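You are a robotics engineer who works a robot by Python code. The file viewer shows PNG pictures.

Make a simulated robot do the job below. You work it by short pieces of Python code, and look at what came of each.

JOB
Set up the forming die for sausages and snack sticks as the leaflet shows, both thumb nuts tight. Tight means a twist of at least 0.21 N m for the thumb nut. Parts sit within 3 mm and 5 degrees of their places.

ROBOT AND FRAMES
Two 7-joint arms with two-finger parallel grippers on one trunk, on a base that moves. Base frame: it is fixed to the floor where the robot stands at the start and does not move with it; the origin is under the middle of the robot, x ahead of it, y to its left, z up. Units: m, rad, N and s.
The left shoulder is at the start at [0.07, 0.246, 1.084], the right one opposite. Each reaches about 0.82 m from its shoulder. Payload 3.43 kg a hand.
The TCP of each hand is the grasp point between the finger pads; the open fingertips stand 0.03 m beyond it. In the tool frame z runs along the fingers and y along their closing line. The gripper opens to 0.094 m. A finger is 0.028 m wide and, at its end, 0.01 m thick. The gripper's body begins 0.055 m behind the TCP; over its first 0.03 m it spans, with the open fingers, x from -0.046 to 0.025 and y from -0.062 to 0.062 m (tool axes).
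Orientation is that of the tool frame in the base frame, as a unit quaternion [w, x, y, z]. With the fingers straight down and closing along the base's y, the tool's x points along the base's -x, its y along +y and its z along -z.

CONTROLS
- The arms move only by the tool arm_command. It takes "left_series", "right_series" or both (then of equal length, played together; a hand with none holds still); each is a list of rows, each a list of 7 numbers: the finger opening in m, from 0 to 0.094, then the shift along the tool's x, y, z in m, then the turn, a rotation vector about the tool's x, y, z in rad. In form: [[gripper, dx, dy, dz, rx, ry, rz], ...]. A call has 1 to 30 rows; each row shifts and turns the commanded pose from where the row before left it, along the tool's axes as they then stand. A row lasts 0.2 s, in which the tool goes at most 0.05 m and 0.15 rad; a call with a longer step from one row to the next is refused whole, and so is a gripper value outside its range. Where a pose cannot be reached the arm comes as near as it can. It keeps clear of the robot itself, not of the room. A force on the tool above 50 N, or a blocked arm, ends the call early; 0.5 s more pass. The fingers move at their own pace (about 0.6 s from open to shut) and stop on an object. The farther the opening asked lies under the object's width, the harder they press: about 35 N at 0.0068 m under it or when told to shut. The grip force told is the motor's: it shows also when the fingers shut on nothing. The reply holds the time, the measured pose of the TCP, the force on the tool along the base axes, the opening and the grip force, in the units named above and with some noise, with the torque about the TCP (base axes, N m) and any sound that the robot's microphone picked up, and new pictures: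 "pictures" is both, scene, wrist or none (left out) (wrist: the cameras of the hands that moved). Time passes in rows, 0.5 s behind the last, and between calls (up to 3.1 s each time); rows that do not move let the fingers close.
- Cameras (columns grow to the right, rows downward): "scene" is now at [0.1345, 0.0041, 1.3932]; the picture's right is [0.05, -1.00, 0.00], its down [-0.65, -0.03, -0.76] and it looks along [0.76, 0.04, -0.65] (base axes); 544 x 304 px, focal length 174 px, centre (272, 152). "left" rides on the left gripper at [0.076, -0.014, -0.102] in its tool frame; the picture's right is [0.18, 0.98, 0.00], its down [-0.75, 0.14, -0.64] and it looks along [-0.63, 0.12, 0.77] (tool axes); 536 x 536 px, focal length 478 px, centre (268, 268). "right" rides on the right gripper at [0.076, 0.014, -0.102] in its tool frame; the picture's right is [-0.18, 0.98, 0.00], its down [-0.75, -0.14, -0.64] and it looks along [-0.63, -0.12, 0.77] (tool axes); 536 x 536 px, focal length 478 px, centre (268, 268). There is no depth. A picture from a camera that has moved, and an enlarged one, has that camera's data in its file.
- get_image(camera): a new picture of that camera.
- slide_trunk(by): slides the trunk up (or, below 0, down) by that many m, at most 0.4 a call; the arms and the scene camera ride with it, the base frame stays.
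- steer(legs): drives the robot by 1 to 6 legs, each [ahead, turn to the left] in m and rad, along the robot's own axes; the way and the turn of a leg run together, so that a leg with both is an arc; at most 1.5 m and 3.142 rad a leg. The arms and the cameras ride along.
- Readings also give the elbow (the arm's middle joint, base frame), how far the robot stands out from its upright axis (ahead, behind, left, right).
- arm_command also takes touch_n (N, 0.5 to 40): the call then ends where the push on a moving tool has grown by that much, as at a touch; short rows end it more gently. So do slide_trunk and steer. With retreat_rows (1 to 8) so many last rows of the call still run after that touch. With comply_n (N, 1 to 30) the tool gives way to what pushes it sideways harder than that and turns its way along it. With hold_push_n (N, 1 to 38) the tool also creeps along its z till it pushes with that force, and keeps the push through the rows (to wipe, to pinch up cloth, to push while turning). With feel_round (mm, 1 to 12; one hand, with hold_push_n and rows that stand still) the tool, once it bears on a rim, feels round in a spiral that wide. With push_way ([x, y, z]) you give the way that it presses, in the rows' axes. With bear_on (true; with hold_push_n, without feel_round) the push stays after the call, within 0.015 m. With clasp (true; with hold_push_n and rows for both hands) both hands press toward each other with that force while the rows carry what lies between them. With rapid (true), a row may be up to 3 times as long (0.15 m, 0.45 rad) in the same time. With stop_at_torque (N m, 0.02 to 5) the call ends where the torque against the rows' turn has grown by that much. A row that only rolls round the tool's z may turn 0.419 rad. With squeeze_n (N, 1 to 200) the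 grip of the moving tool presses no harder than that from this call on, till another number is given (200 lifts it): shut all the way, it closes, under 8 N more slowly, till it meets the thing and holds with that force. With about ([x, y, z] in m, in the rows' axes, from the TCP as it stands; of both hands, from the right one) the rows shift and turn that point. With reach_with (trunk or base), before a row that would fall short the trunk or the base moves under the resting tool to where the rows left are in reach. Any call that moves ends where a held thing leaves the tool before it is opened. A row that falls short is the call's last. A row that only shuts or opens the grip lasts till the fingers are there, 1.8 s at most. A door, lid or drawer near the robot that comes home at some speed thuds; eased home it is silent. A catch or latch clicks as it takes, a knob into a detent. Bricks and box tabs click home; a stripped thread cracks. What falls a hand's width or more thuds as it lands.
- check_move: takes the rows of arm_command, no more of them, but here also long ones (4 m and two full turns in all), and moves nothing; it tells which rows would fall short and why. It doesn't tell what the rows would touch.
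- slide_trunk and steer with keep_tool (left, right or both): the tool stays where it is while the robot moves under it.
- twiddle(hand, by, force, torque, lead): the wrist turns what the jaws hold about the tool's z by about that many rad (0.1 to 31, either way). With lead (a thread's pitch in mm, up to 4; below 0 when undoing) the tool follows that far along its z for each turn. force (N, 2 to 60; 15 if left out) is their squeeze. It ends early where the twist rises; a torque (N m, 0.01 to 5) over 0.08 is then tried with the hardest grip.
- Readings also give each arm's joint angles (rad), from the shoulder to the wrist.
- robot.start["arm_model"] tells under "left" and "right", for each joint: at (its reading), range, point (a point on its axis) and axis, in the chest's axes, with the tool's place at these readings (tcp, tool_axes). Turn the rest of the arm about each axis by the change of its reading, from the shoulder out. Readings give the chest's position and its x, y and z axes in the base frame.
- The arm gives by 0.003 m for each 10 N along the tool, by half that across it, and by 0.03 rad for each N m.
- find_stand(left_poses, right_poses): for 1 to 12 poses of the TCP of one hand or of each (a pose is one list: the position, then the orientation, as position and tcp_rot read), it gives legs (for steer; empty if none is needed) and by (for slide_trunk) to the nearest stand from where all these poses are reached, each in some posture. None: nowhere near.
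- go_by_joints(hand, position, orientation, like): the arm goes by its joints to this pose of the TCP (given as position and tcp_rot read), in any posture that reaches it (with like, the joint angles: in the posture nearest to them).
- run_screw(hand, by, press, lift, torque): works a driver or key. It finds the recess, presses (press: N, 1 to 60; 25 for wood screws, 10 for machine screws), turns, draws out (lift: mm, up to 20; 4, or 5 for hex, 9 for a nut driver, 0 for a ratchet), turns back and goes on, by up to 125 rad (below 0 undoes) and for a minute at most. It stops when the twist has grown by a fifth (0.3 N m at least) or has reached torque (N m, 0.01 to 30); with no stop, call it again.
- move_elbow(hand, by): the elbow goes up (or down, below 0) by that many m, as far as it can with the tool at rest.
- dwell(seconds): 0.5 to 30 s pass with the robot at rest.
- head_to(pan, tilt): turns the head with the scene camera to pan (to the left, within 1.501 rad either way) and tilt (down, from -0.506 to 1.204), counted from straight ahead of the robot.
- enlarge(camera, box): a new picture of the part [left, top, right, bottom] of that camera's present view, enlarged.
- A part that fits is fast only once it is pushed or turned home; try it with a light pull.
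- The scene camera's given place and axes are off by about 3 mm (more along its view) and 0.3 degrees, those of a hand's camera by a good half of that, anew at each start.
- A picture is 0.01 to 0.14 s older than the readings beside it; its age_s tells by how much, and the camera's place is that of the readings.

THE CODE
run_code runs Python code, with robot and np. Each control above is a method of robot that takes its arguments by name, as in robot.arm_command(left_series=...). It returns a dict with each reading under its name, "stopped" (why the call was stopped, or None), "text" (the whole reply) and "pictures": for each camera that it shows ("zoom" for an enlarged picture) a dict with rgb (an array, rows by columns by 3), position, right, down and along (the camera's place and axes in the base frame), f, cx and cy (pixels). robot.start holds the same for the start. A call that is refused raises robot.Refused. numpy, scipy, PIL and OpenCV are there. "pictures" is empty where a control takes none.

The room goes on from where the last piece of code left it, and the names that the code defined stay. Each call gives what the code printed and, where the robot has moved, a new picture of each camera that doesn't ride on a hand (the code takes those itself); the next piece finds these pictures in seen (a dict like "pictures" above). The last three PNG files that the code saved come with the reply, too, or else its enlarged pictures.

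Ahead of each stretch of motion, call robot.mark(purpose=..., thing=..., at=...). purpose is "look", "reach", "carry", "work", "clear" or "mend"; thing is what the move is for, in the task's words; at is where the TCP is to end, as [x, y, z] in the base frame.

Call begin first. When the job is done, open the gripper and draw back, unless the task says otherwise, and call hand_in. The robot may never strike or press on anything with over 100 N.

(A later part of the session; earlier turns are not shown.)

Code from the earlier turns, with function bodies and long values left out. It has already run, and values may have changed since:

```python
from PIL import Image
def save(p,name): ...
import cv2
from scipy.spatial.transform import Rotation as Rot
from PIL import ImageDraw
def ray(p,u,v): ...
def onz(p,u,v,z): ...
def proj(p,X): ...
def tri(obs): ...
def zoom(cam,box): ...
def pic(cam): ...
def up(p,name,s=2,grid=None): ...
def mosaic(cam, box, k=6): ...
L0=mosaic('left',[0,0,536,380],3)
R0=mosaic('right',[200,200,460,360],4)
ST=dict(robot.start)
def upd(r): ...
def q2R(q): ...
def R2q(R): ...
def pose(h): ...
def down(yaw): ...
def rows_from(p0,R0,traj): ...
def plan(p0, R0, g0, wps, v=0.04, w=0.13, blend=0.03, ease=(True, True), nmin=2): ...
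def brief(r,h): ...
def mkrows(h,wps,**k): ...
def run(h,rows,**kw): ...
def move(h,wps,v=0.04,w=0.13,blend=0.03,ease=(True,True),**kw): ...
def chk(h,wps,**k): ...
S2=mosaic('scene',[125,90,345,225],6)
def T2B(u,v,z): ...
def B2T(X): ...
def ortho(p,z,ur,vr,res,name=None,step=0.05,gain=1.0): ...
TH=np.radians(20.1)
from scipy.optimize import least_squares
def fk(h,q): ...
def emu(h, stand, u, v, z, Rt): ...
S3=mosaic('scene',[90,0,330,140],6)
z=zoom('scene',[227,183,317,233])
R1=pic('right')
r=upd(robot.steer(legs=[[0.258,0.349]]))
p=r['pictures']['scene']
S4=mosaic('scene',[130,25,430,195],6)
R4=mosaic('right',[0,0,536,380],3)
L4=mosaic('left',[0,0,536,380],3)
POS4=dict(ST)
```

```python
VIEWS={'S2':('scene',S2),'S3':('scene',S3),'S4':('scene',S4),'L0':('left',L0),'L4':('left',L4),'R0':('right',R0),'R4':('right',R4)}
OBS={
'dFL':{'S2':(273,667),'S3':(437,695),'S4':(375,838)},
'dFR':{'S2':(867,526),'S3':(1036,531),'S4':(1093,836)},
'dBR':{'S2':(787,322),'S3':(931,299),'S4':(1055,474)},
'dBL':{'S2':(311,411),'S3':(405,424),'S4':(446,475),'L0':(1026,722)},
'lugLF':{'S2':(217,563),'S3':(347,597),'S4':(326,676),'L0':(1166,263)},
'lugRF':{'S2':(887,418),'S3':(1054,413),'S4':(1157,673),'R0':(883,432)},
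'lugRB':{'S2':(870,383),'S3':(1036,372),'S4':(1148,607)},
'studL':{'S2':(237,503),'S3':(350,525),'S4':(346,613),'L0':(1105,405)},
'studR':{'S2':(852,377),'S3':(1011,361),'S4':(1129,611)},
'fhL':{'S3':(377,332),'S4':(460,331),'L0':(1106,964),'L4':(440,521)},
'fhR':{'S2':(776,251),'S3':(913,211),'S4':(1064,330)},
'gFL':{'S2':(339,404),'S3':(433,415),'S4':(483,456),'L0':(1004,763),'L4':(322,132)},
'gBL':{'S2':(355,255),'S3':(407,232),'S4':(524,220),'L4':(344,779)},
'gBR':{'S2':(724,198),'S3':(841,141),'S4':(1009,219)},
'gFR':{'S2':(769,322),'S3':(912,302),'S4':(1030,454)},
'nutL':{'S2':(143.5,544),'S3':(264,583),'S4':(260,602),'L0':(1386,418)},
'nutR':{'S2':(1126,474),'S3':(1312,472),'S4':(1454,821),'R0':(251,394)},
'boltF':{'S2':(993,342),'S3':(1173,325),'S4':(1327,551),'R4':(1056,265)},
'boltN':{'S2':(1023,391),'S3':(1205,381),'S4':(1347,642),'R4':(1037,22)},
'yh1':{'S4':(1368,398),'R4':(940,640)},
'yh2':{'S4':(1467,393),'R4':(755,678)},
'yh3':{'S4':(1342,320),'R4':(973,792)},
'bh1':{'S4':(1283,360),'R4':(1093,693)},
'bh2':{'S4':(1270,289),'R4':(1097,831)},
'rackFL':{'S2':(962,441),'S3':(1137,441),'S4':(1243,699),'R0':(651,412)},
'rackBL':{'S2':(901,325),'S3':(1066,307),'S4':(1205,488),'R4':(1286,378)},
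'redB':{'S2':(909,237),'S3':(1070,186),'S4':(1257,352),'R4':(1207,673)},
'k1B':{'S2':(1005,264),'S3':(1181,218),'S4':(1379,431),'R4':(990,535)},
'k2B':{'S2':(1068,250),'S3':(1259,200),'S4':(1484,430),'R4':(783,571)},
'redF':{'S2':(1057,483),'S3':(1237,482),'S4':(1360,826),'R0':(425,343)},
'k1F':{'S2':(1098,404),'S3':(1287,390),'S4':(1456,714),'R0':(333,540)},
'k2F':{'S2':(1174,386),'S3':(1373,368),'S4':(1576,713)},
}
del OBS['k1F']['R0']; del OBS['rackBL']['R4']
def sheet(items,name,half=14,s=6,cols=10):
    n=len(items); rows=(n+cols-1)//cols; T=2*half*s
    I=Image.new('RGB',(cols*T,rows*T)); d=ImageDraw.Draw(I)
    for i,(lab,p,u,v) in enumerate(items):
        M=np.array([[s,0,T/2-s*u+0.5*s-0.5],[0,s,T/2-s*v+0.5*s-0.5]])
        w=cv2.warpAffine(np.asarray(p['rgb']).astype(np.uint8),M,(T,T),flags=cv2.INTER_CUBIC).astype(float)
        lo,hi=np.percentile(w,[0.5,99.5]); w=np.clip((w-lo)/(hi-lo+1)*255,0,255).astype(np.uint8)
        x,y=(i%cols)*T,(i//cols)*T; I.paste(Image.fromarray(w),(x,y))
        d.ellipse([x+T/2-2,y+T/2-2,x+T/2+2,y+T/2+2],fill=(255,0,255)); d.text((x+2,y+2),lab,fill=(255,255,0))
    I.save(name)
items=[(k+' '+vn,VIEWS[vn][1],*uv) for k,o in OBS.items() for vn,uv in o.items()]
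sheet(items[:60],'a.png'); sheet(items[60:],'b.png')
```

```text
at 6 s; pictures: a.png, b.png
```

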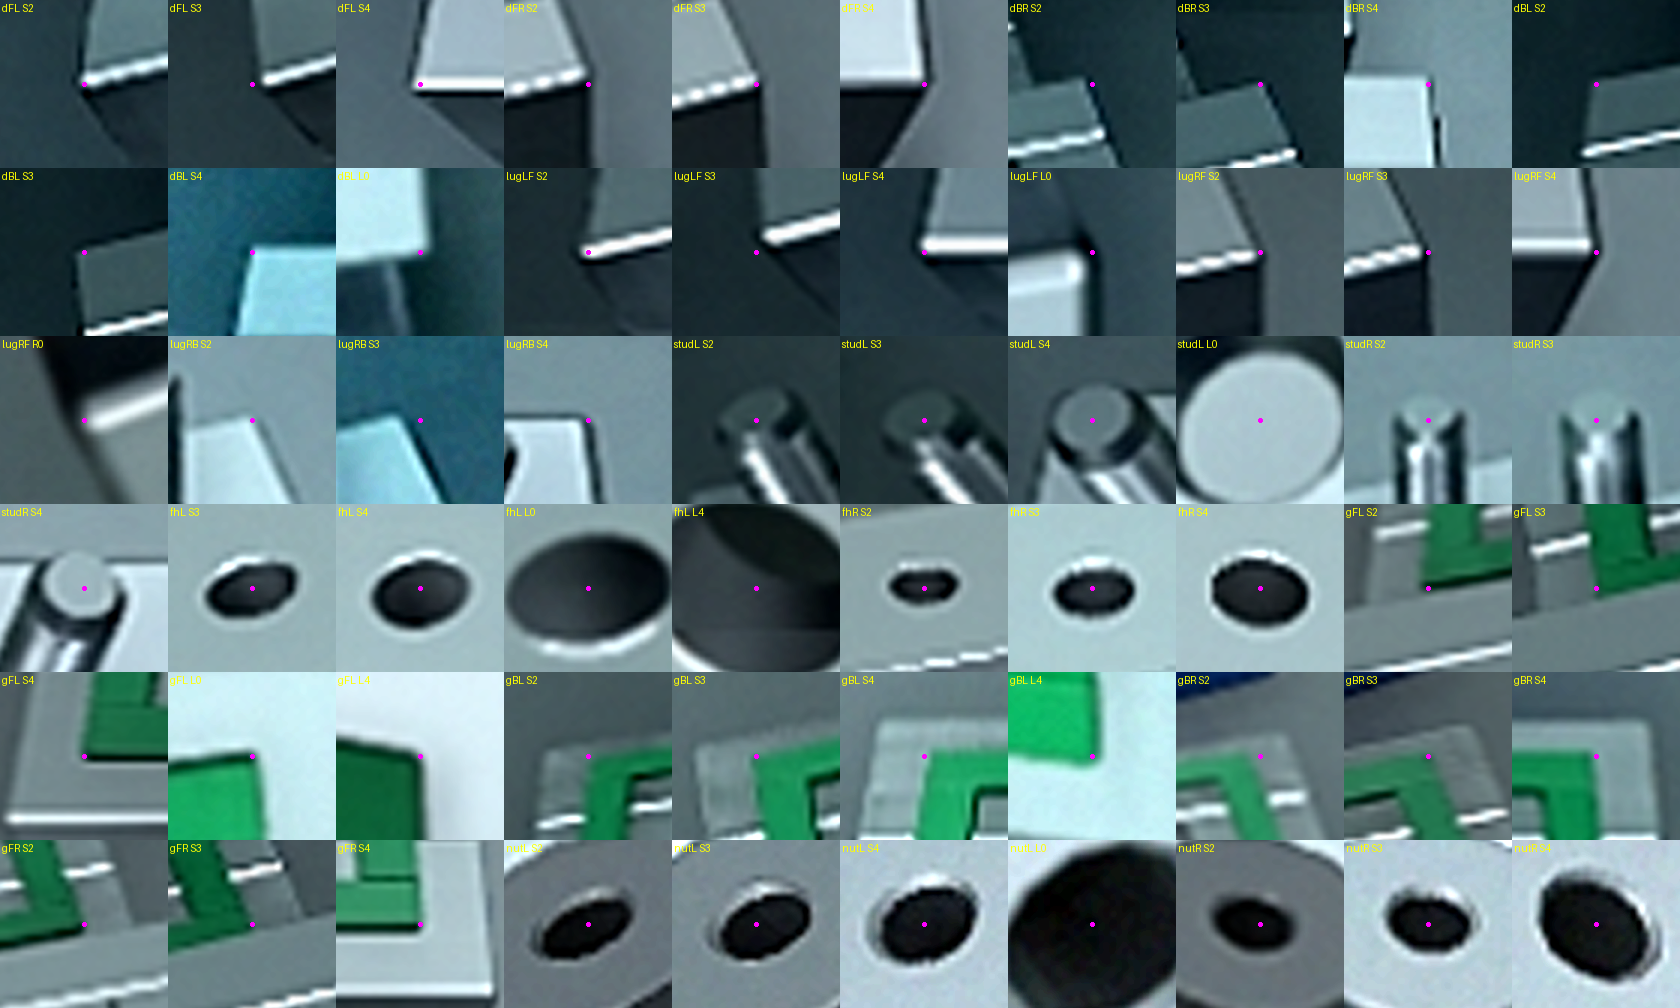

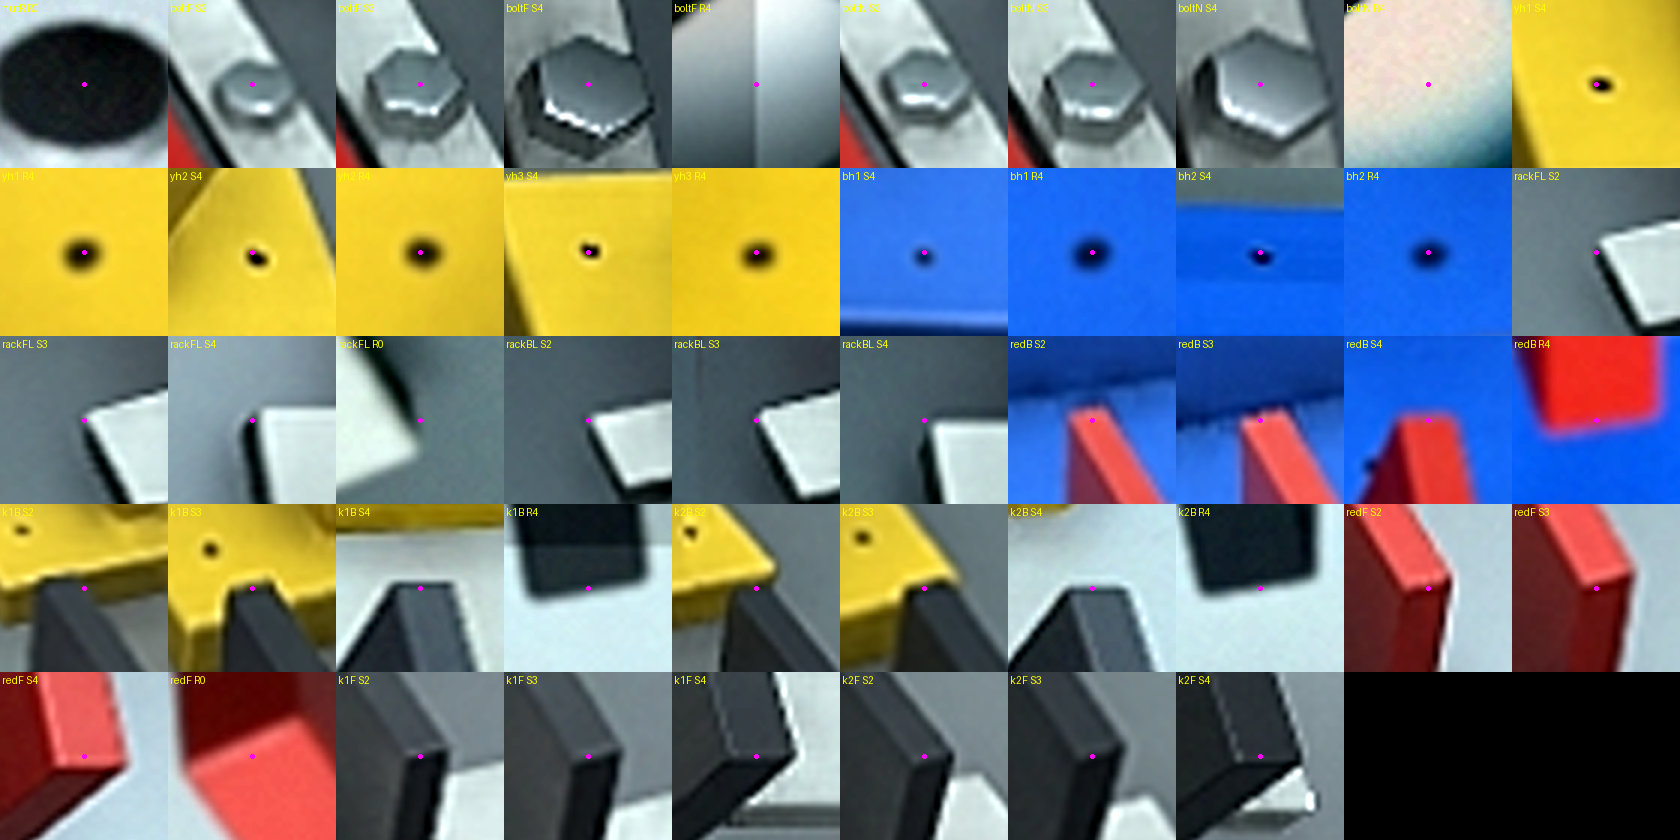

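```python
COR={'dFL':{'S2':(-.3,-.3),'S3':(1.7,-.3),'S4':(-.8,.5)},'dFR':{'S2':(-.3,-1),'S3':(0,-.5)},'dBR':{'S2':(-1,-.8),'S4':(0,-1.2)},
'dBL':{'S2':(-.5,-.5),'S3':(-1.2,.5),'S4':(0,-1),'L0':(1.5,1)},'lugLF':{'S2':(-1,0),'S3':(1,-2),'S4':(-.3,-.8),'L0':(-.5,.3)},
'lugRF':{'S2':(-.3,.5),'S3':(-.7,0),'S4':(-.3,-.8),'R0':(.3,.3)},'lugRB':{'S2':(0,-.5),'S3':(-3.3,-.8),'S4':(0,-.5)},
'studL':{'S2':(.8,-1.2),'S3':(0,-.5),'S4':(.5,-.5),'L0':(0,1.2)},'studR':{'S2':(0,-.8),'S3':(.3,-1),'S4':(-.8,-.7)},
'fhL':{'S3':(0,0),'S4':(0,.4),'L0':(0,.5)},'fhR':{'S2':(0,-.5),'S3':(.2,.2),'S4':(0,.2)},
'gFL':{'S2':(-1,0),'S3':(0,1.3),'S4':(-.2,.2),'L0':(.8,-.3),'L4':(0,-.2)},'gBL':{'S2':(0,.5),'S3':(-.3,0),'S4':(.8,-.3),'L4':(.5,1.2)},
'gBR':{'S2':(0,-.5),'S3':(.5,-.2),'S4':(-.3,-.5)},'gFR':{'S2':(-.3,.5),'S3':(-.5,0),'S4':(0,.7)},
'nutL':{'S2':(-.6,.2),'S3':(1,0),'S4':(.3,-.3),'L0':(1.5,1.5)},'nutR':{'S2':(-1,-.2),'S3':(.2,-.4)},
'boltF':{'S2':(.8,0),'S3':(-.3,-.5),'S4':(.8,0)},'boltN':{'S2':(.3,-1),'S3':(.6,-.5),'S4':(1.5,-.2)},
'yh1':{'S4':(.8,0),'R4':(-.3,.5)},'yh2':{'S4':(.8,1),'R4':(.5,.3)},'yh3':{'S4':(.3,-.2),'R4':(.3,.5)},'bh1':{'S4':(0,.7),'R4':(0,.3)},'bh2':{'S4':(.2,.7),'R4':(0,.5)},
'rackFL':{'S2':(.5,-1.2),'S3':(0,-.5),'S4':(.5,-2),'R0':(0,5)},'rackBL':{'S2':(.3,-.3),'S3':(.2,-.7),'S4':(1,.2)},
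'redB':{'S2':(-.7,-1.7),'S3':(.5,-1),'S4':(-.3,-.8),'R4':(1,1)},'k1B':{'S2':(-3.5,-1.3),'S3':(-.3,0),'S4':(.8,-.8),'R4':(0,.7)},'k2B':{'S2':(0,0),'S3':(.5,-.7),'S4':(1,0),'R4':(-.3,0)},
'redF':{'S2':(-.3,-.5),'S3':(1.8,-1.2),'S4':(1,1.8),'R0':(-1.3,-1.7)},'k1F':{'S2':(1,-.3),'S3':(1.8,0),'S4':(1,.3)},'k2F':{'S2':(1.2,.3),'S3':(1.3,-.5),'S4':(1.7,.8)}}
for k,o in COR.items():
    for vn,d in o.items(): OBS[k][vn]=(OBS[k][vn][0]+d[0],OBS[k][vn][1]+d[1])
CAL={'scene':np.zeros(6),'left':np.zeros(6),'right':np.zeros(6)}
def fix(p,c,e=None):
    c=CAL[c] if isinstance(c,str) else c
    if e is not None: c=c+e
    A=np.array([p['right'],p['down'],p['along']],float).T
    A2=A@Rot.from_rotvec(c[3:]).as_matrix()
    q=dict(p); q['position']=np.array(p['position'])+A@c[:3]; q['right'],q['down'],q['along']=A2.T
    return q
def toolcam(p,st,h):
    P=np.array(st[h+'_position']);R=q2R(st[h+'_tcp_rot']); q=dict(p)
    q['position']=R.inv().apply(np.array(p['position'])-P)
    for k in('right','down','along'): q[k]=R.inv().apply(p[k])
    return q
for h,p,uv in [('right',R4,[(325,529),(417,733),(1259,366),(1256,610)]),('left',L4,[(338,357),(344,600),(1287,520),(1196,728)])]:
    t=toolcam(p,POS4,h); print(h,t['position'],t['right'],t['down'],t['along'])
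    print(np.array([onz(t,*x,0.03) for x in uv]))
def BA(extra=None,verbose=True):
    names=list(OBS); vns=list(VIEWS); cams=['scene','left','right']
    X0=np.array([tri([(VIEWS[v][1],*uv) for v,uv in OBS[k].items()])[0] for k in names])
    sig={'scene':np.r_[.002,.002,.004,[.0035]*3],'left':np.r_[.0012,.0012,.002,[.002]*3],'right':np.r_[.0012,.0012,.002,[.002]*3]}
    sv=np.r_[[.0002]*3,[.0003]*3]
    def unpack(x):
        C={c:x[6*i:6*i+6] for i,c in enumerate(cams)}; E={v:x[18+6*i:24+6*i] for i,v in enumerate(vns)}
        X=dict(zip(names,x[18+6*len(vns):].reshape(-1,3))); return C,E,X
    def res(x,show=False):
        C,E,X=unpack(x); out=[]
        for v in vns:
            q=fix(VIEWS[v][1],C[VIEWS[v][0]],E[v]); ks=[k for k in names if v in OBS[k]]
            if ks:
                e=proj(q,np.array([X[k] for k in ks]))-np.array([OBS[k][v] for k in ks])
                out.append(e.ravel()/(0.5 if VIEWS[v][0]=='scene' else 1.0))
                if show: print(v,'rms',np.sqrt((e**2).mean()).round(2),[(k,ee.round(1).tolist()) for k,ee in zip(ks,e) if np.abs(ee).max()>1.5])
            out.append(E[v]/sv)
        for c in cams: out.append(C[c]/sig[c])
        for grp in LEVEL:
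            z=np.array([X[k][2] for k in grp]); out.append((z-z.mean())/0.0002)
        if extra: out.append(extra(C,E,X))
        return np.concatenate(out)
    s=least_squares(res,np.r_[np.zeros(18+6*len(vns)),X0.ravel()],loss='soft_l1',f_scale=2,x_scale=0.001)
    C,E,X=unpack(s.x)
    cov=np.linalg.inv(s.jac.T@s.jac); sd=unpack(np.sqrt(np.diag(cov)))
    if verbose:
        res(s.x,True)
        for c in cams: print(c,C[c]*1000,'+-',sd[0][c]*1000)
        for k in names: print(k,B2T(X[k]),'+-',(sd[2][k]*1000).round(1))
    return C,E,X
LEVEL=[['dFL','dFR','dBR','dBL','lugLF','lugRF','lugRB'],['studL','studR'],['fhL','fhR'],['gFL','gBL','gBR','gFR'],['nutL','nutR'],['boltF','boltN'],['yh1','yh2','yh3','bh1','bh2'],['rackFL','rackBL'],['redB','redF'],['k1B','k2B','k1F','k2F']]
C,E,X=BA()
```

```text
right [ 0.0753  0.014  -0.1024] [-0.1824  0.9833 -0.0045] [-0.7537 -0.1428 -0.6414] [-0.6313 -0.1137  0.7671]
[[ 0.012  -0.0475  0.03  ]
 [-0.0149 -0.0475  0.03  ]
 [ 0.012   0.0473  0.03  ]
 [-0.0159  0.0475  0.03  ]]
left [ 0.0739 -0.0133 -0.1001] [ 0.1825  0.9832 -0.0004] [-0.7538  0.1396 -0.6421] [-0.6312  0.1175  0.7667]
[[ 0.0125 -0.0463  0.03  ]
 [-0.0145 -0.0463  0.03  ]
 [ 0.0126  0.048   0.03  ]
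 [-0.0142  0.0482  0.03  ]]
S2 rms 0.36 []
S3 rms 0.47 [('gFL', [0.3, 1.9]), ('gFR', [0.6, 2.3])]
S4 rms 0.21 []
L0 rms 0.47 []
L4 rms 0.27 []
R0 rms 0.62 []
R4 rms 0.42 []
scene [ 0.5802  4.1797 -0.8695  3.4382  0.2742 -1.7804] +- [0.9598 0.6627 0.7205 0.8266 0.835  0.8303]
left [ 0.5988  0.5353 -1.2971  0.9143 -0.3247  1.038 ] +- [0.7996 0.8092 0.9176 1.5279 1.4208 1.3695]
right [ 0.6096 -0.088   0.0648 -0.4537  0.8348  0.0656] +- [1.0018 0.8517 1.029  1.5262 1.5629 1.3724]
dFL [-0.1018  0.1648  0.9107] +- [0.6 0.7 1. ]
dFR [-0.1007 -0.1647  0.9107] +- [0.8 0.8 1. ]
dBR [ 0.1088 -0.1641  0.9107] +- [1.  0.8 1. ]
dBL [0.108  0.1655 0.9107] +- [0.8 0.7 1. ]
lugLF [-0.0165  0.205   0.9107] +- [0.7 0.7 1. ]
lugRF [-0.015  -0.2044  0.9107] +- [0.9 0.9 1. ]
lugRB [ 0.0233 -0.2044  0.9107] +- [1.  0.9 1. ]
studL [0.0028 0.1865 0.9373] +- [0.7 0.7 1. ]
studR [ 0.004  -0.186   0.9373] +- [1.  0.8 1. ]
fhL [0.24   0.1873 0.8846] +- [1.  0.8 1.1]
fhR [ 0.2413 -0.1853  0.8846] +- [1.3 0.8 1.1]
gFL [0.1419 0.1588 0.886 ] +- [0.9 0.7 1.1]
gBL [0.3376 0.1594 0.8861] +- [1.2 0.8 1.1]
gBR [ 0.3383 -0.1573  0.886 ] +- [1.4 0.9 1.1]
gFR [ 0.1429 -0.1569  0.8861] +- [1.2 0.8 1.1]
nutL [0.0493 0.2704 0.8756] +- [0.8 0.8 1.1]
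nutR [-0.08   -0.354   0.8756] +- [1.1 1.  1.1]
boltF [ 0.0896 -0.3273  0.8659] +- [1.  0.9 1. ]
boltN [ 0.0295 -0.3273  0.866 ] +- [0.9 0.9 1. ]
yh1 [ 0.2037 -0.3739  0.8666] +- [1.2 1.  1.2]
yh2 [ 0.2069 -0.4358  0.8666] +- [1.2 1.  1.2]
yh3 [ 0.2695 -0.3704  0.8666] +- [1.3 1.  1.2]
bh1 [ 0.2344 -0.3261  0.8666] +- [1.2 0.9 1.2]
bh2 [ 0.2963 -0.3284  0.8666] +- [1.3 1.  1.2]
rackFL [-0.0026 -0.2658  0.8618] +- [1.1 0.9 1.2]
rackBL [ 0.1381 -0.2654  0.8618] +- [1.3 0.9 1.2]
redB [ 0.2105 -0.2948  0.8977] +- [1.1 0.9 1. ]
k1B [ 0.1502 -0.3552  0.8975] +- [1.1 0.9 1. ]
k2B [ 0.1505 -0.4153  0.8975] +- [1.1 1.  1. ]
redF [-0.0918 -0.2954  0.8976] +- [0.9 1.  1. ]
k1F [-0.0314 -0.3555  0.8975] +- [1. 1. 1.]
k2F [-0.0311 -0.4156  0.8975] +- [1. 1. 1.]
at 6 s; pictures: none, as the robot has not moved
```

```python
CAL.update(C)
DC=np.mean([X[k] for k in('dFL','dFR','dBR','dBL')],0)
d=(X['dFL']-X['dFR'])+(X['dBL']-X['dBR'])+(X['studL']-X['studR']); TH=np.arctan2(-d[0],d[1]); print(DC,np.degrees(TH))
for k in X: print(k,B2T(X[k]))
s4=fix(S4,'scene',E['S4'])
ortho(s4,0.9107,(-0.12,0.12),(-0.21,0.21),0.00025,'a.png',step=0.02)
ortho(s4,0.8975,(-0.12,0.22),(-0.45,-0.25),0.00025,'b.png',step=0.02,gain=1.8)
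ortho(fix(L0,'left',E['L0']),0.9107,(-0.12,0.12),(-0.06,0.21),0.0002,'c.png',step=0.02)
```

```text
[0.5882 0.2228 0.9107] 20.267161354323374
dFL [-0.1049  0.1648  0.9107]
dFR [-0.1048 -0.1648  0.9107]
dBR [ 0.1047 -0.1648  0.9107]
dBL [0.1049 0.1648 0.9107]
lugLF [-0.0195  0.2047  0.9107]
lugRF [-0.0192 -0.2047  0.9107]
lugRB [ 0.0192 -0.2049  0.9107]
studL [-0.0002  0.1861  0.9373]
studR [-0.0001 -0.1864  0.9373]
fhL [0.237  0.1862 0.8846]
fhR [ 0.2371 -0.1863  0.8846]
gFL [0.1387 0.158  0.886 ]
gBL [0.3345 0.1581 0.8861]
gBR [ 0.3342 -0.1586  0.886 ]
gFR [ 0.1388 -0.1576  0.8861]
nutL [0.0465 0.2699 0.8756]
nutR [-0.0846 -0.3541  0.8756]
boltF [ 0.0851 -0.3279  0.8659]
boltN [ 0.0249 -0.3278  0.866 ]
yh1 [ 0.199  -0.3748  0.8666]
yh2 [ 0.2021 -0.4368  0.8666]
yh3 [ 0.2649 -0.3715  0.8666]
bh1 [ 0.2298 -0.3272  0.8666]
bh2 [ 0.2918 -0.3296  0.8666]
rackFL [-0.007  -0.2662  0.8618]
rackBL [ 0.1338 -0.2662  0.8618]
redB [ 0.2061 -0.2957  0.8977]
k1B [ 0.1456 -0.356   0.8975]
k2B [ 0.1457 -0.4161  0.8975]
redF [-0.0963 -0.2955  0.8976]
k1F [-0.0361 -0.3557  0.8975]
k2F [-0.0359 -0.4158  0.8975]
at 6 s; pictures: a.png, b.png, c.png
```

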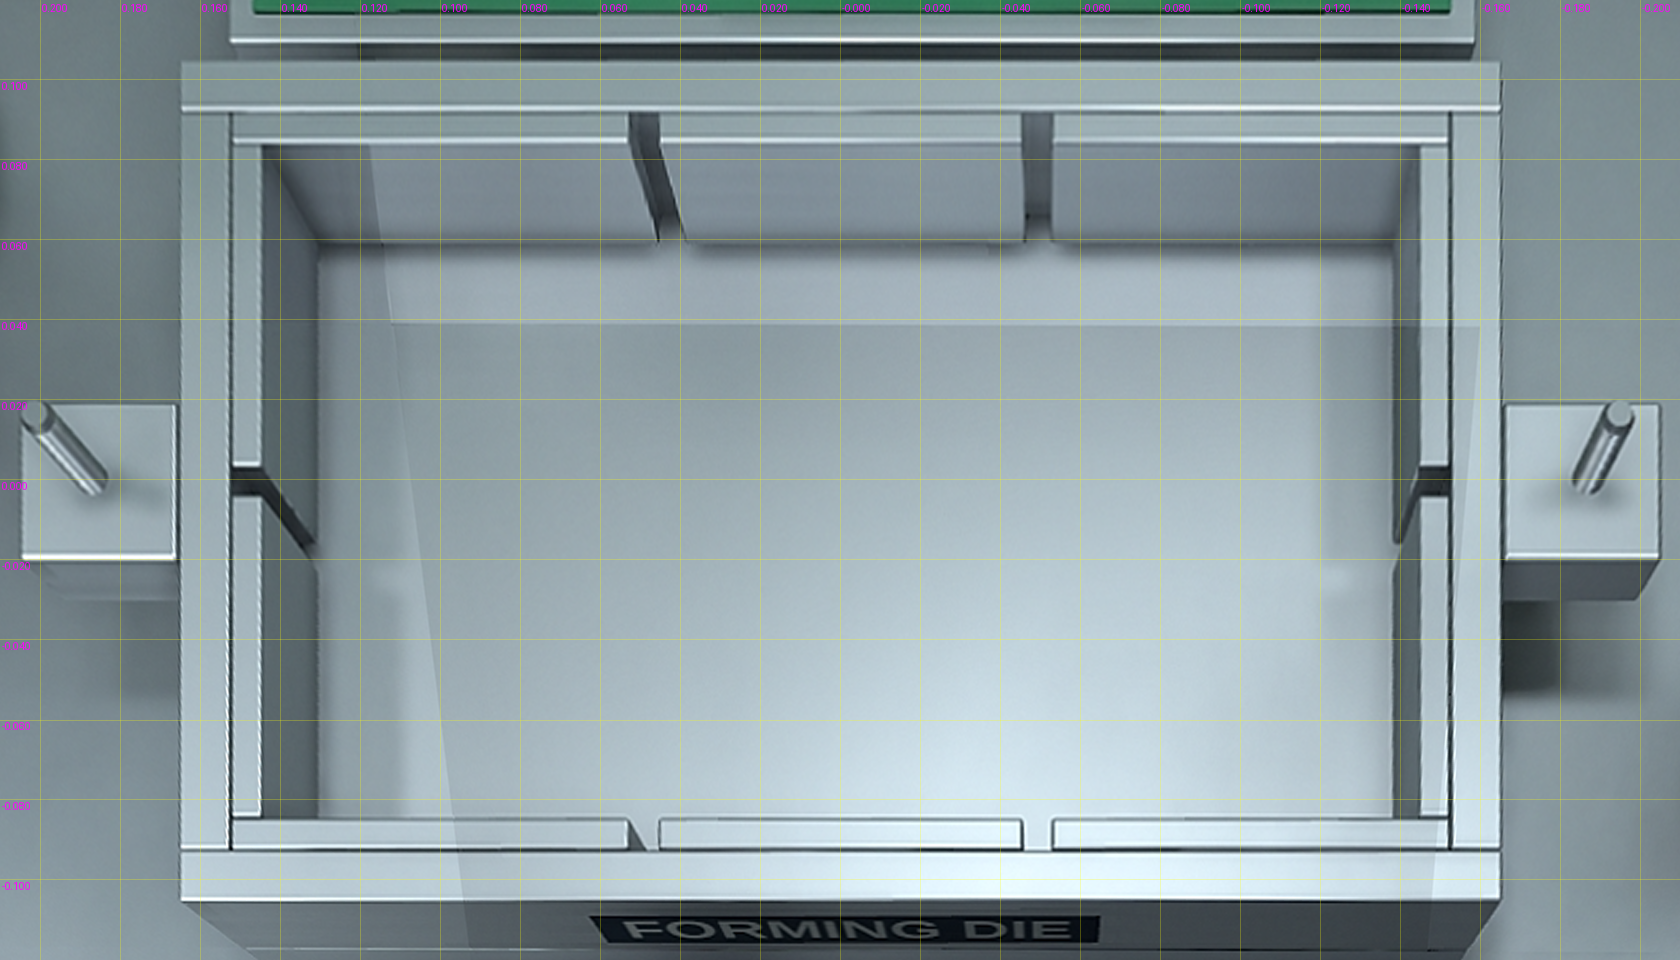

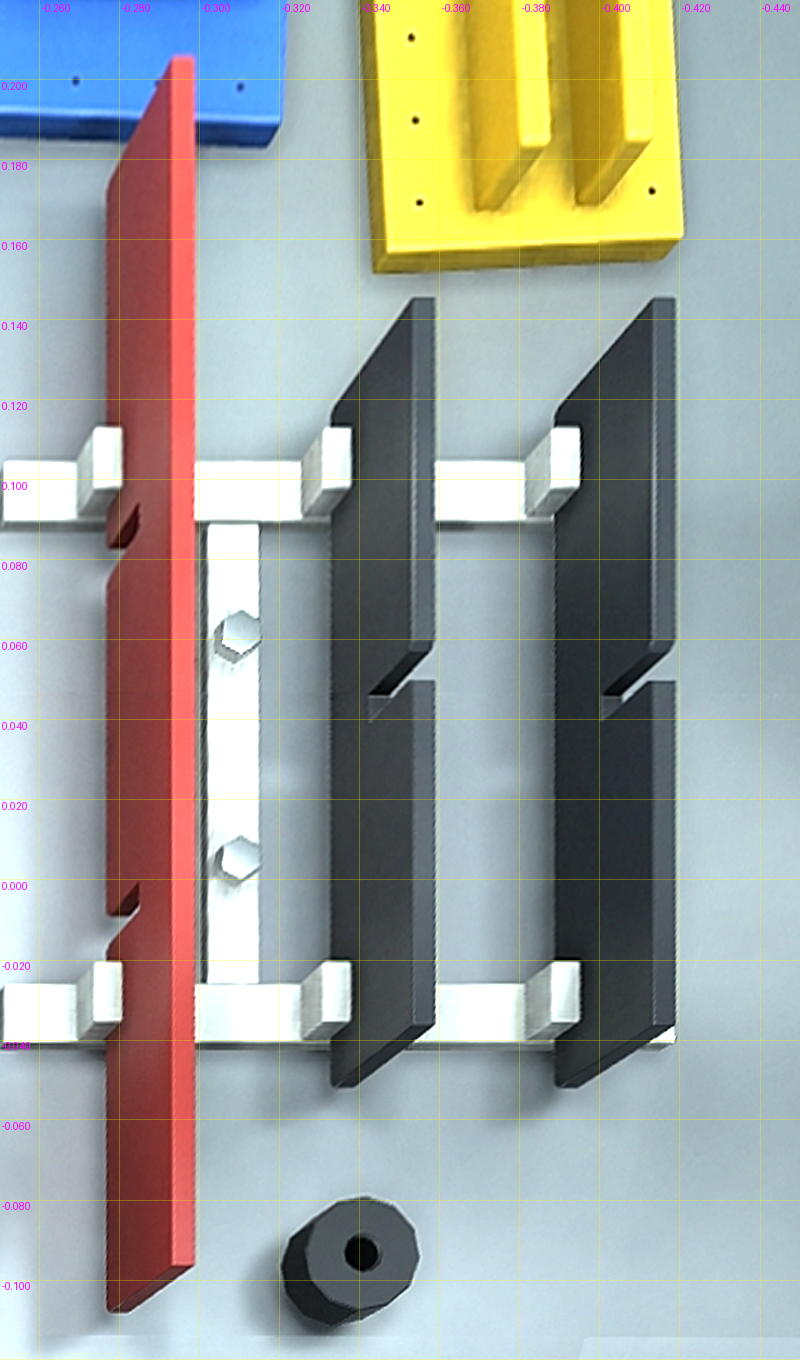

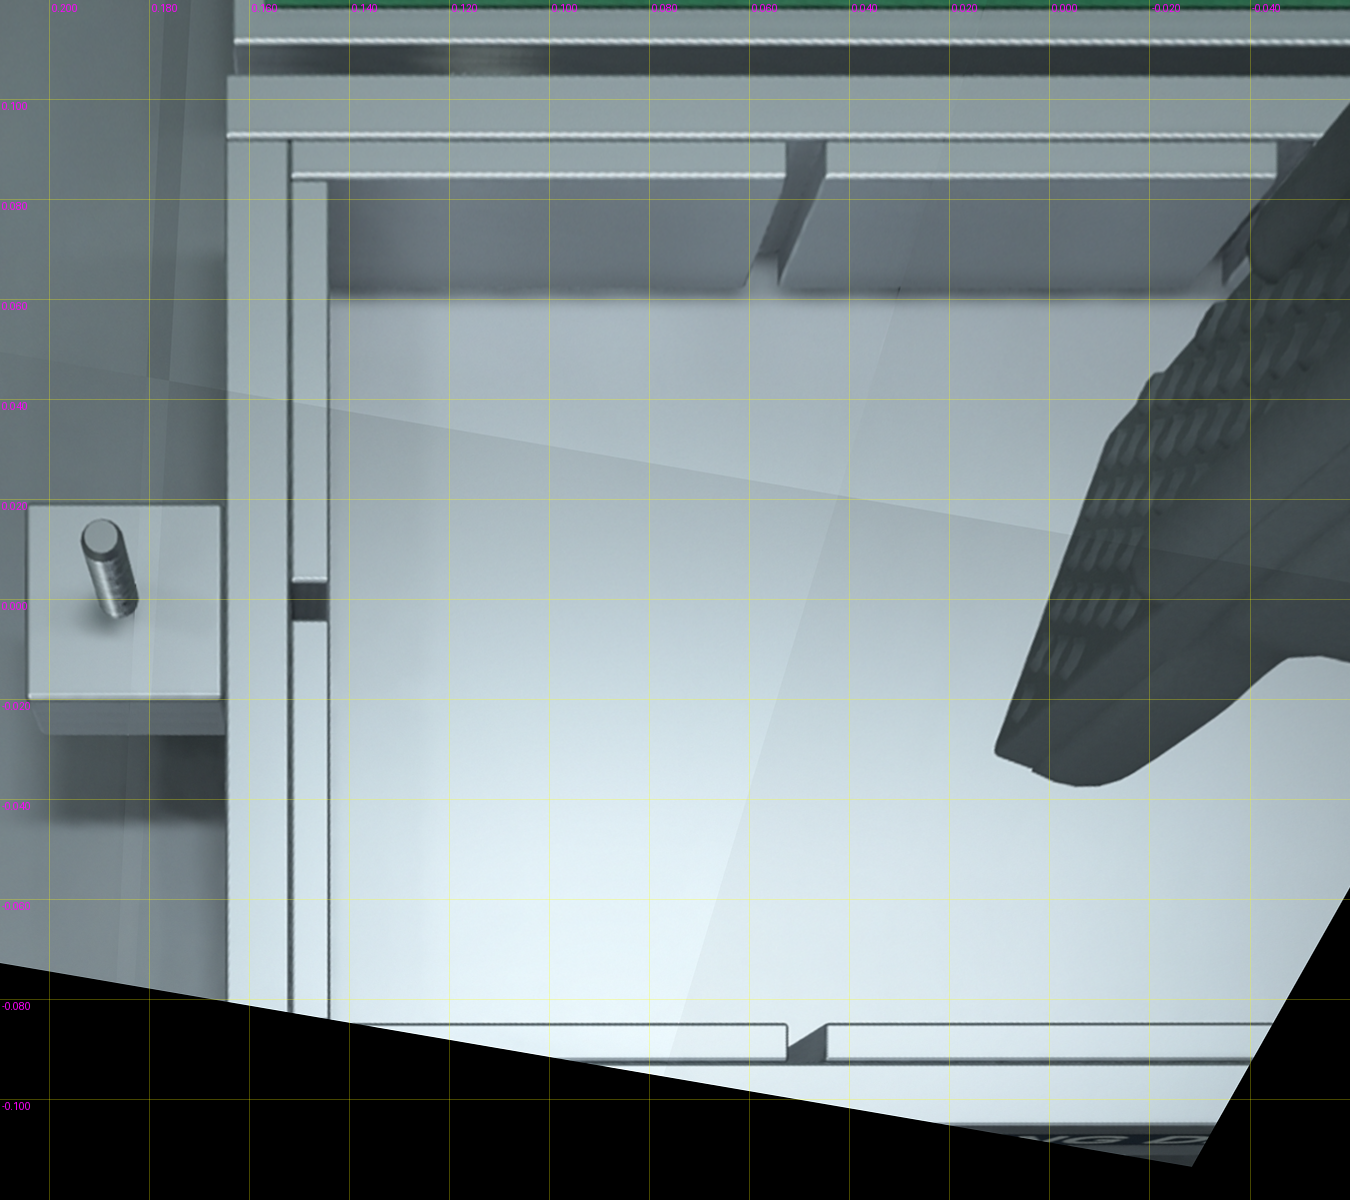

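```python
SAMP={'left':[],'right':[]}
def camR(p): return Rot.from_matrix(np.array([p['right'],p['down'],p['along']],float).T)
def addsamp(h,p,st):
    R=q2R(st[h+'_tcp_rot']); Rc=camR(p)
    SAMP[h].append((Rc.inv().apply(np.array(st[h+'_position'])-p['position']),Rc.inv()*R))
addsamp('left',L0,robot.start);addsamp('right',R0,robot.start);addsamp('left',L4,POS4);addsamp('right',R4,POS4)
def tool_of(h,p):
    Rc=camR(p); t=np.mean([s[0] for s in SAMP[h]],0); R=Rot.concatenate([s[1] for s in SAMP[h]]).mean()
    return np.array(p['position'])+Rc.apply(t),Rc*R
addsamp('right',R1,{'right_position':[0.3896,-0.3293,1.1555],'right_tcp_rot':[0,-0.001,1,0]})
for h in SAMP: print(np.array([s[0] for s in SAMP[h]]),np.array([s[1].as_rotvec() for s in SAMP[h]]))
def pose(h): return tool_of(h,pic(h))
def dT(yaw_deg=0): return down(TH+np.radians(yaw_deg))
def vT(w): return Rot.from_euler('z',-TH).apply(w)
def brief(r,h):
    p,R=pose(h); z=vT(R.apply([0,0,1])); y=vT(R.apply([0,1,0]))
    print(h,'t',r.get('clock'),'uvz',B2T(p),'read',B2T(r[h+'_position']),'yaw %.2f'%np.degrees(np.arctan2(-y[0],y[1])),'z',z[:2],'w',r.get(h+'_width'),'gf',r.get(h+'_grip_force'),'F',vT(r.get(h+'_force')).round(1),'M',vT(r.get(h+'_moment')).round(2),'q',r[h+'_joint angles'],'elbow',B2T(r[h+'_elbow']).round(2),'stopped',r['stopped'])
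    known=('clock','left_','right_','trunk travel','robot x','stands out','chest','head pan')
    ex=[l for l in r['text'].split('\n') if not l.startswith(known) or 'mean' in l]
    if ex: print('   ',ex)
def mark(purpose,thing,P): robot.mark(purpose=purpose,thing=thing,at=[float(x) for x in P])
g=(0.0548,-0.3559)
wp=[(T2B(*g,0.955),dT(0),0.036)]
chk('right',wp+[(T2B(*g,0.9055),),(T2B(*g,0.98),),(T2B(0,0.049,0.98),),(T2B(0,0.049,0.918),)])
mark('reach','black divider',T2B(*g,0.9055))
r=move('right',wp)
R5=mosaic('right',[0,0,536,380],3); save(R5,'a.png')
S5=mosaic('scene',[310,70,450,180],6); save(S5,'b.png')
```

```text
[[-0.0003 -0.0066  0.1254]
 [-0.0004 -0.0068  0.125 ]] [[ 0.5803  0.4829 -1.3248]
 [ 0.5802  0.4819 -1.327 ]]
[[ 0.     -0.0055  0.1287]
 [-0.0005 -0.0069  0.1277]
 [ 0.0007 -0.0066  0.1288]] [[ 0.5052  0.6087 -1.6763]
 [ 0.5094  0.605  -1.6764]
 [ 0.5057  0.6092 -1.6793]]
22 every row is in reach
right t 8.2 uvz [ 0.053  -0.3564  0.9554] read [ 0.0535 -0.3555  0.9544] yaw 0.06 z [-0.0028 -0.0042] w 0.0356 gf 0.0 F [ 0.2  0.  -0.5] M [-0.02  0.01  0.02] q [2.3, 1.225, 0.953, 2.068, -0.738, -1.866, 1.349] elbow [-0.21 -0.56  1.15] stopped None
    ["right joints allow a turn about the tool's z of: [3.142, -4.538]"]
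at 8 s; pictures: scene, a.png, b.png
```

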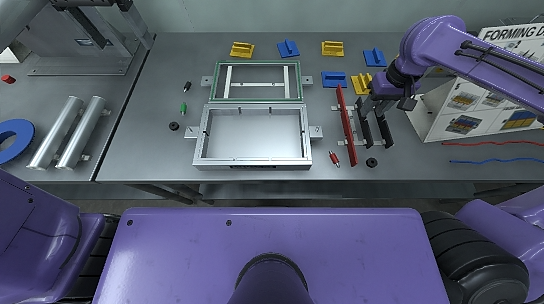

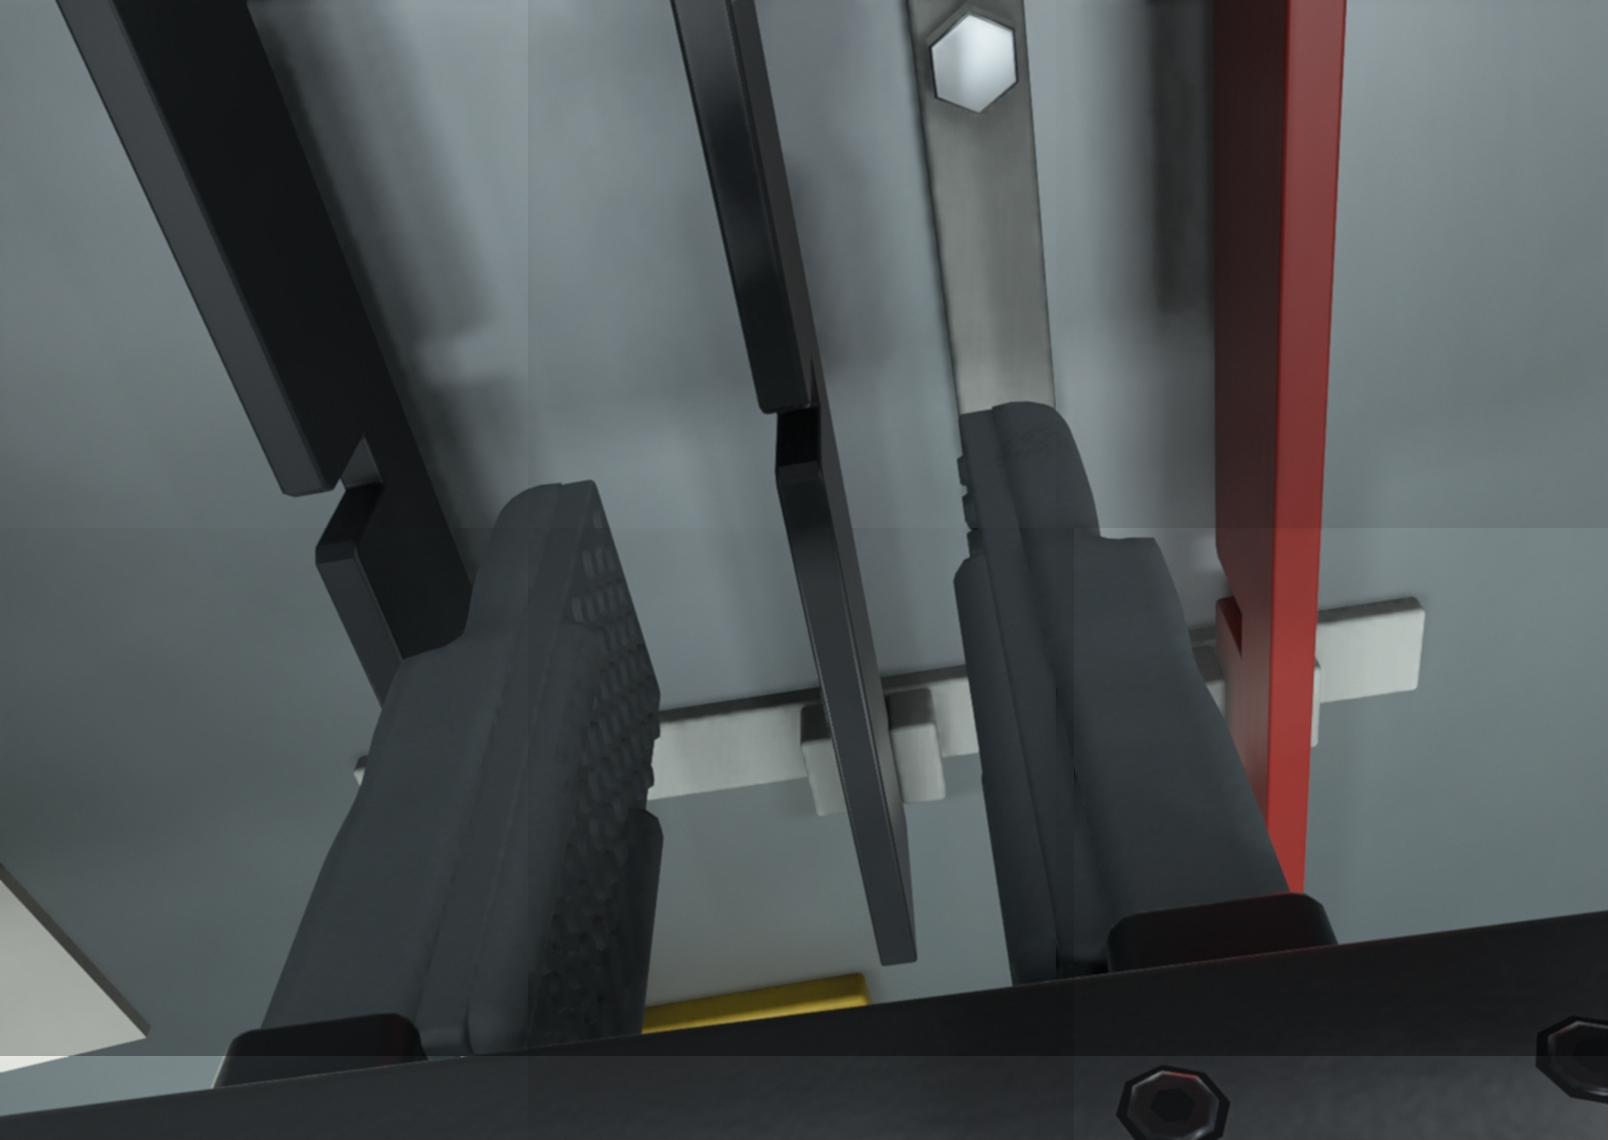

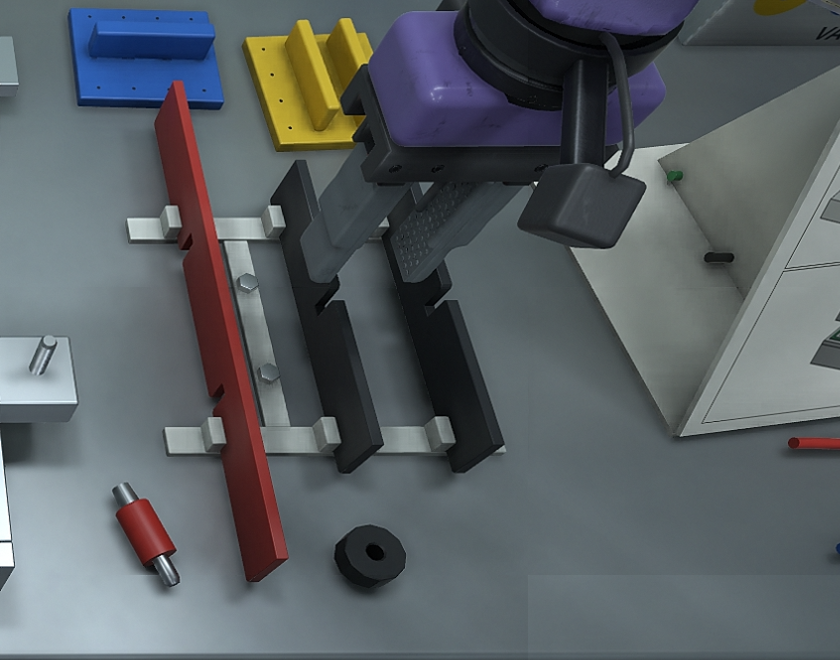

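```python
addsamp('right',R5,ST)
VIEWS['R5']=('right',R5)
OBS['boltF']['R5']=(974,63);OBS['k1B']['R5']=(899,963);OBS['rackBL']['R5']=(1417,688)
r5=fix(R5,'right')
for k in('boltF','k1B','rackBL'): print(k,proj(r5,X[k]),OBS[k]['R5'])
C,E,X=BA(verbose=False); CAL.update(C); print({k:v*1000 for k,v in C.items()})
for k in('dFL','dBR','k1B','k1F','k2B','k2F','redB','redF','boltF'): print(k,B2T(X[k]))
r5=fix(R5,'right',E['R5'])
ortho(r5,X['k1B'][2],(0.02,0.16),(-0.43,-0.28),0.00015,'a.png',step=0.01,gain=2)
def intool(h,p):
    P,R=tool_of(h,p); q=fix(p,h)
    q['position']=R.inv().apply(q['position']-P)
    for k in('right','down','along'): q[k]=R.inv().apply(q[k])
    return q
t=intool('right',R5)
print(np.array([onz(t,*x,0.03) for x in [(594,481),(660,695),(960,416),(325,529),(417,733),(1259,366),(1256,610)]]))
print(B2T(pose('right')[0]))
```

```text
boltF [1028.2056  513.1919] (974, 63)
k1B [908.3415 968.7505] (899, 963)
rackBL [1419.3439  697.5675] (1417, 688)
{'scene': array([ 1.2055,  4.414 , -0.785 ,  3.1917,  0.5826, -1.3474]), 'left': array([ 0.0715,  0.3115, -1.0354,  1.136 , -0.8718,  1.28  ]), 'right': array([ 1.6595,  1.2355,  0.8662,  2.2565, -2.6581, -1.1646])}
dFL [-0.105   0.1641  0.9102]
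dBR [ 0.1045 -0.1657  0.9102]
k1B [ 0.1456 -0.357   0.897 ]
k1F [-0.0364 -0.3566  0.897 ]
k2B [ 0.1454 -0.4171  0.897 ]
k2F [-0.0364 -0.4168  0.897 ]
redB [ 0.2059 -0.2968  0.8971]
redF [-0.0966 -0.2963  0.8971]
boltF [ 0.0847 -0.3294  0.8649]
[[ 0.0116 -0.0185  0.03  ]
 [-0.0154 -0.0185  0.03  ]
 [ 0.0118  0.0188  0.03  ]
 [ 0.0115 -0.0475  0.03  ]
 [-0.0155 -0.0475  0.03  ]
 [ 0.0115  0.0476  0.03  ]
 [-0.0164  0.0477  0.03  ]]
[ 0.0531 -0.3562  0.9551]
at 8 s; pictures: a.png
```

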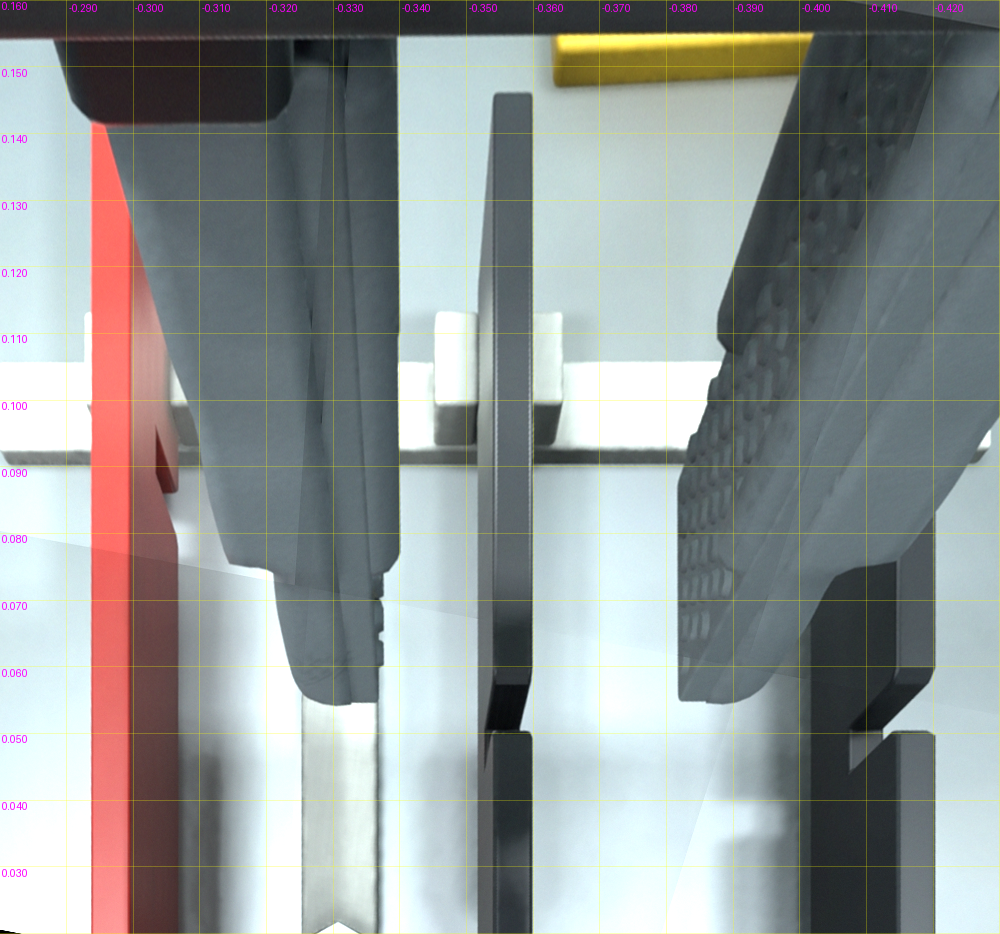

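```python
del OBS['boltF']['R5']; OBS['boltN']['R5']=(974,63)
C,E,X=BA(verbose=True); CAL.update(C)
t=intool('right',R5)
print(np.array([onz(t,*x,0.03) for x in [(594,481),(660,695),(960,416),(325,529),(417,733),(1259,366),(1256,610)]]))
def onplane(p,u,v,axis,val):
    o,d=ray(p,u,v); return o+d*(val-o[axis])/d[axis]
print(np.array([onplane(t,*x,1,-0.0472) for x in [(325,529),(417,733),(285,685),(380,865)]]))
```

```text
S2 rms 0.37 []
S3 rms 0.48 [('gFL', [0.4, 1.9]), ('gFR', [0.7, 2.3])]
S4 rms 0.23 []
L0 rms 0.45 []
L4 rms 0.27 []
R0 rms 0.57 []
R4 rms 0.62 []
R5 rms 0.68 []
scene [ 0.968   4.3919 -0.7516  3.189   0.4488 -1.3966] +- [0.9887 0.6678 0.7209 0.8179 0.8348 0.835 ]
left [ 0.221   0.2969 -1.1509  1.1641 -0.7169  1.3185] +- [0.8036 0.8024 0.9043 1.5396 1.4364 1.3857]
right [ 1.8802  1.0383  0.8616  2.1598 -2.3293 -0.6486] +- [1.1508 0.8038 1.0311 1.2066 1.2954 1.3125]
dFL [-0.1051  0.1644  0.9104] +- [0.6 0.7 0.9]
dFR [-0.1051 -0.1652  0.9104] +- [0.8 0.9 0.9]
dBR [ 0.1043 -0.1654  0.9104] +- [1.1 0.9 1. ]
dBL [0.1047 0.1643 0.9104] +- [0.9 0.7 0.9]
lugLF [-0.0197  0.2042  0.9104] +- [0.7 0.7 0.9]
lugRF [-0.0195 -0.2052  0.9103] +- [1.  0.9 1. ]
lugRB [ 0.0188 -0.2053  0.9104] +- [1.  0.9 0.9]
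studL [-0.0004  0.1856  0.937 ] +- [0.7 0.7 1. ]
studR [-0.0005 -0.1869  0.937 ] +- [1.  0.9 1. ]
fhL [0.2368 0.1857 0.8842] +- [1.  0.8 1.1]
fhR [ 0.2368 -0.1869  0.8842] +- [1.4 0.9 1.1]
gFL [0.1386 0.1575 0.8856] +- [0.9 0.7 1.1]
gBL [0.3343 0.1575 0.8857] +- [1.2 0.8 1.1]
gBR [ 0.3338 -0.1593  0.8857] +- [1.5 0.9 1.1]
gFR [ 0.1385 -0.1582  0.8858] +- [1.2 0.9 1.1]
nutL [0.0462 0.2693 0.8754] +- [0.8 0.8 1. ]
nutR [-0.0851 -0.3544  0.8754] +- [1.1 1.1 1. ]
boltF [ 0.0848 -0.3285  0.8655] +- [1. 1. 1.]
boltN [ 0.0244 -0.3284  0.8655] +- [1. 1. 1.]
yh1 [ 0.1987 -0.3755  0.8661] +- [1.2 1.  1.1]
yh2 [ 0.2017 -0.4375  0.8661] +- [1.2 1.1 1.1]
yh3 [ 0.2644 -0.3722  0.8661] +- [1.3 1.  1.1]
bh1 [ 0.2294 -0.3279  0.8661] +- [1.2 1.  1.1]
bh2 [ 0.2913 -0.3303  0.8661] +- [1.3 1.  1.1]
rackFL [-0.0078 -0.2665  0.8619] +- [1. 1. 1.]
rackBL [ 0.1327 -0.2664  0.862 ] +- [1.  0.9 1. ]
redB [ 0.2056 -0.2964  0.8973] +- [1.1 1.  1. ]
k1B [ 0.1454 -0.3566  0.8971] +- [1.1 1.  1. ]
k2B [ 0.1453 -0.4166  0.8972] +- [1.2 1.1 1. ]
redF [-0.0967 -0.2959  0.8973] +- [0.9 1.  1. ]
k1F [-0.0365 -0.3562  0.8972] +- [1. 1. 1.]
k2F [-0.0364 -0.4163  0.8972] +- [1.1 1.1 1. ]
[[ 0.0118 -0.0182  0.03  ]
 [-0.0152 -0.0182  0.03  ]
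 [ 0.0119  0.0191  0.03  ]
 [ 0.0117 -0.0471  0.03  ]
 [-0.0153 -0.0472  0.03  ]
 [ 0.0117  0.0479  0.03  ]
 [-0.0162  0.048   0.03  ]]
[[ 0.0116 -0.0472  0.0301]
 [-0.0153 -0.0472  0.0301]
 [ 0.0071 -0.0472  0.0084]
 [-0.0168 -0.0472  0.0089]]
at 8 s; pictures: none, as the robot has not moved
```

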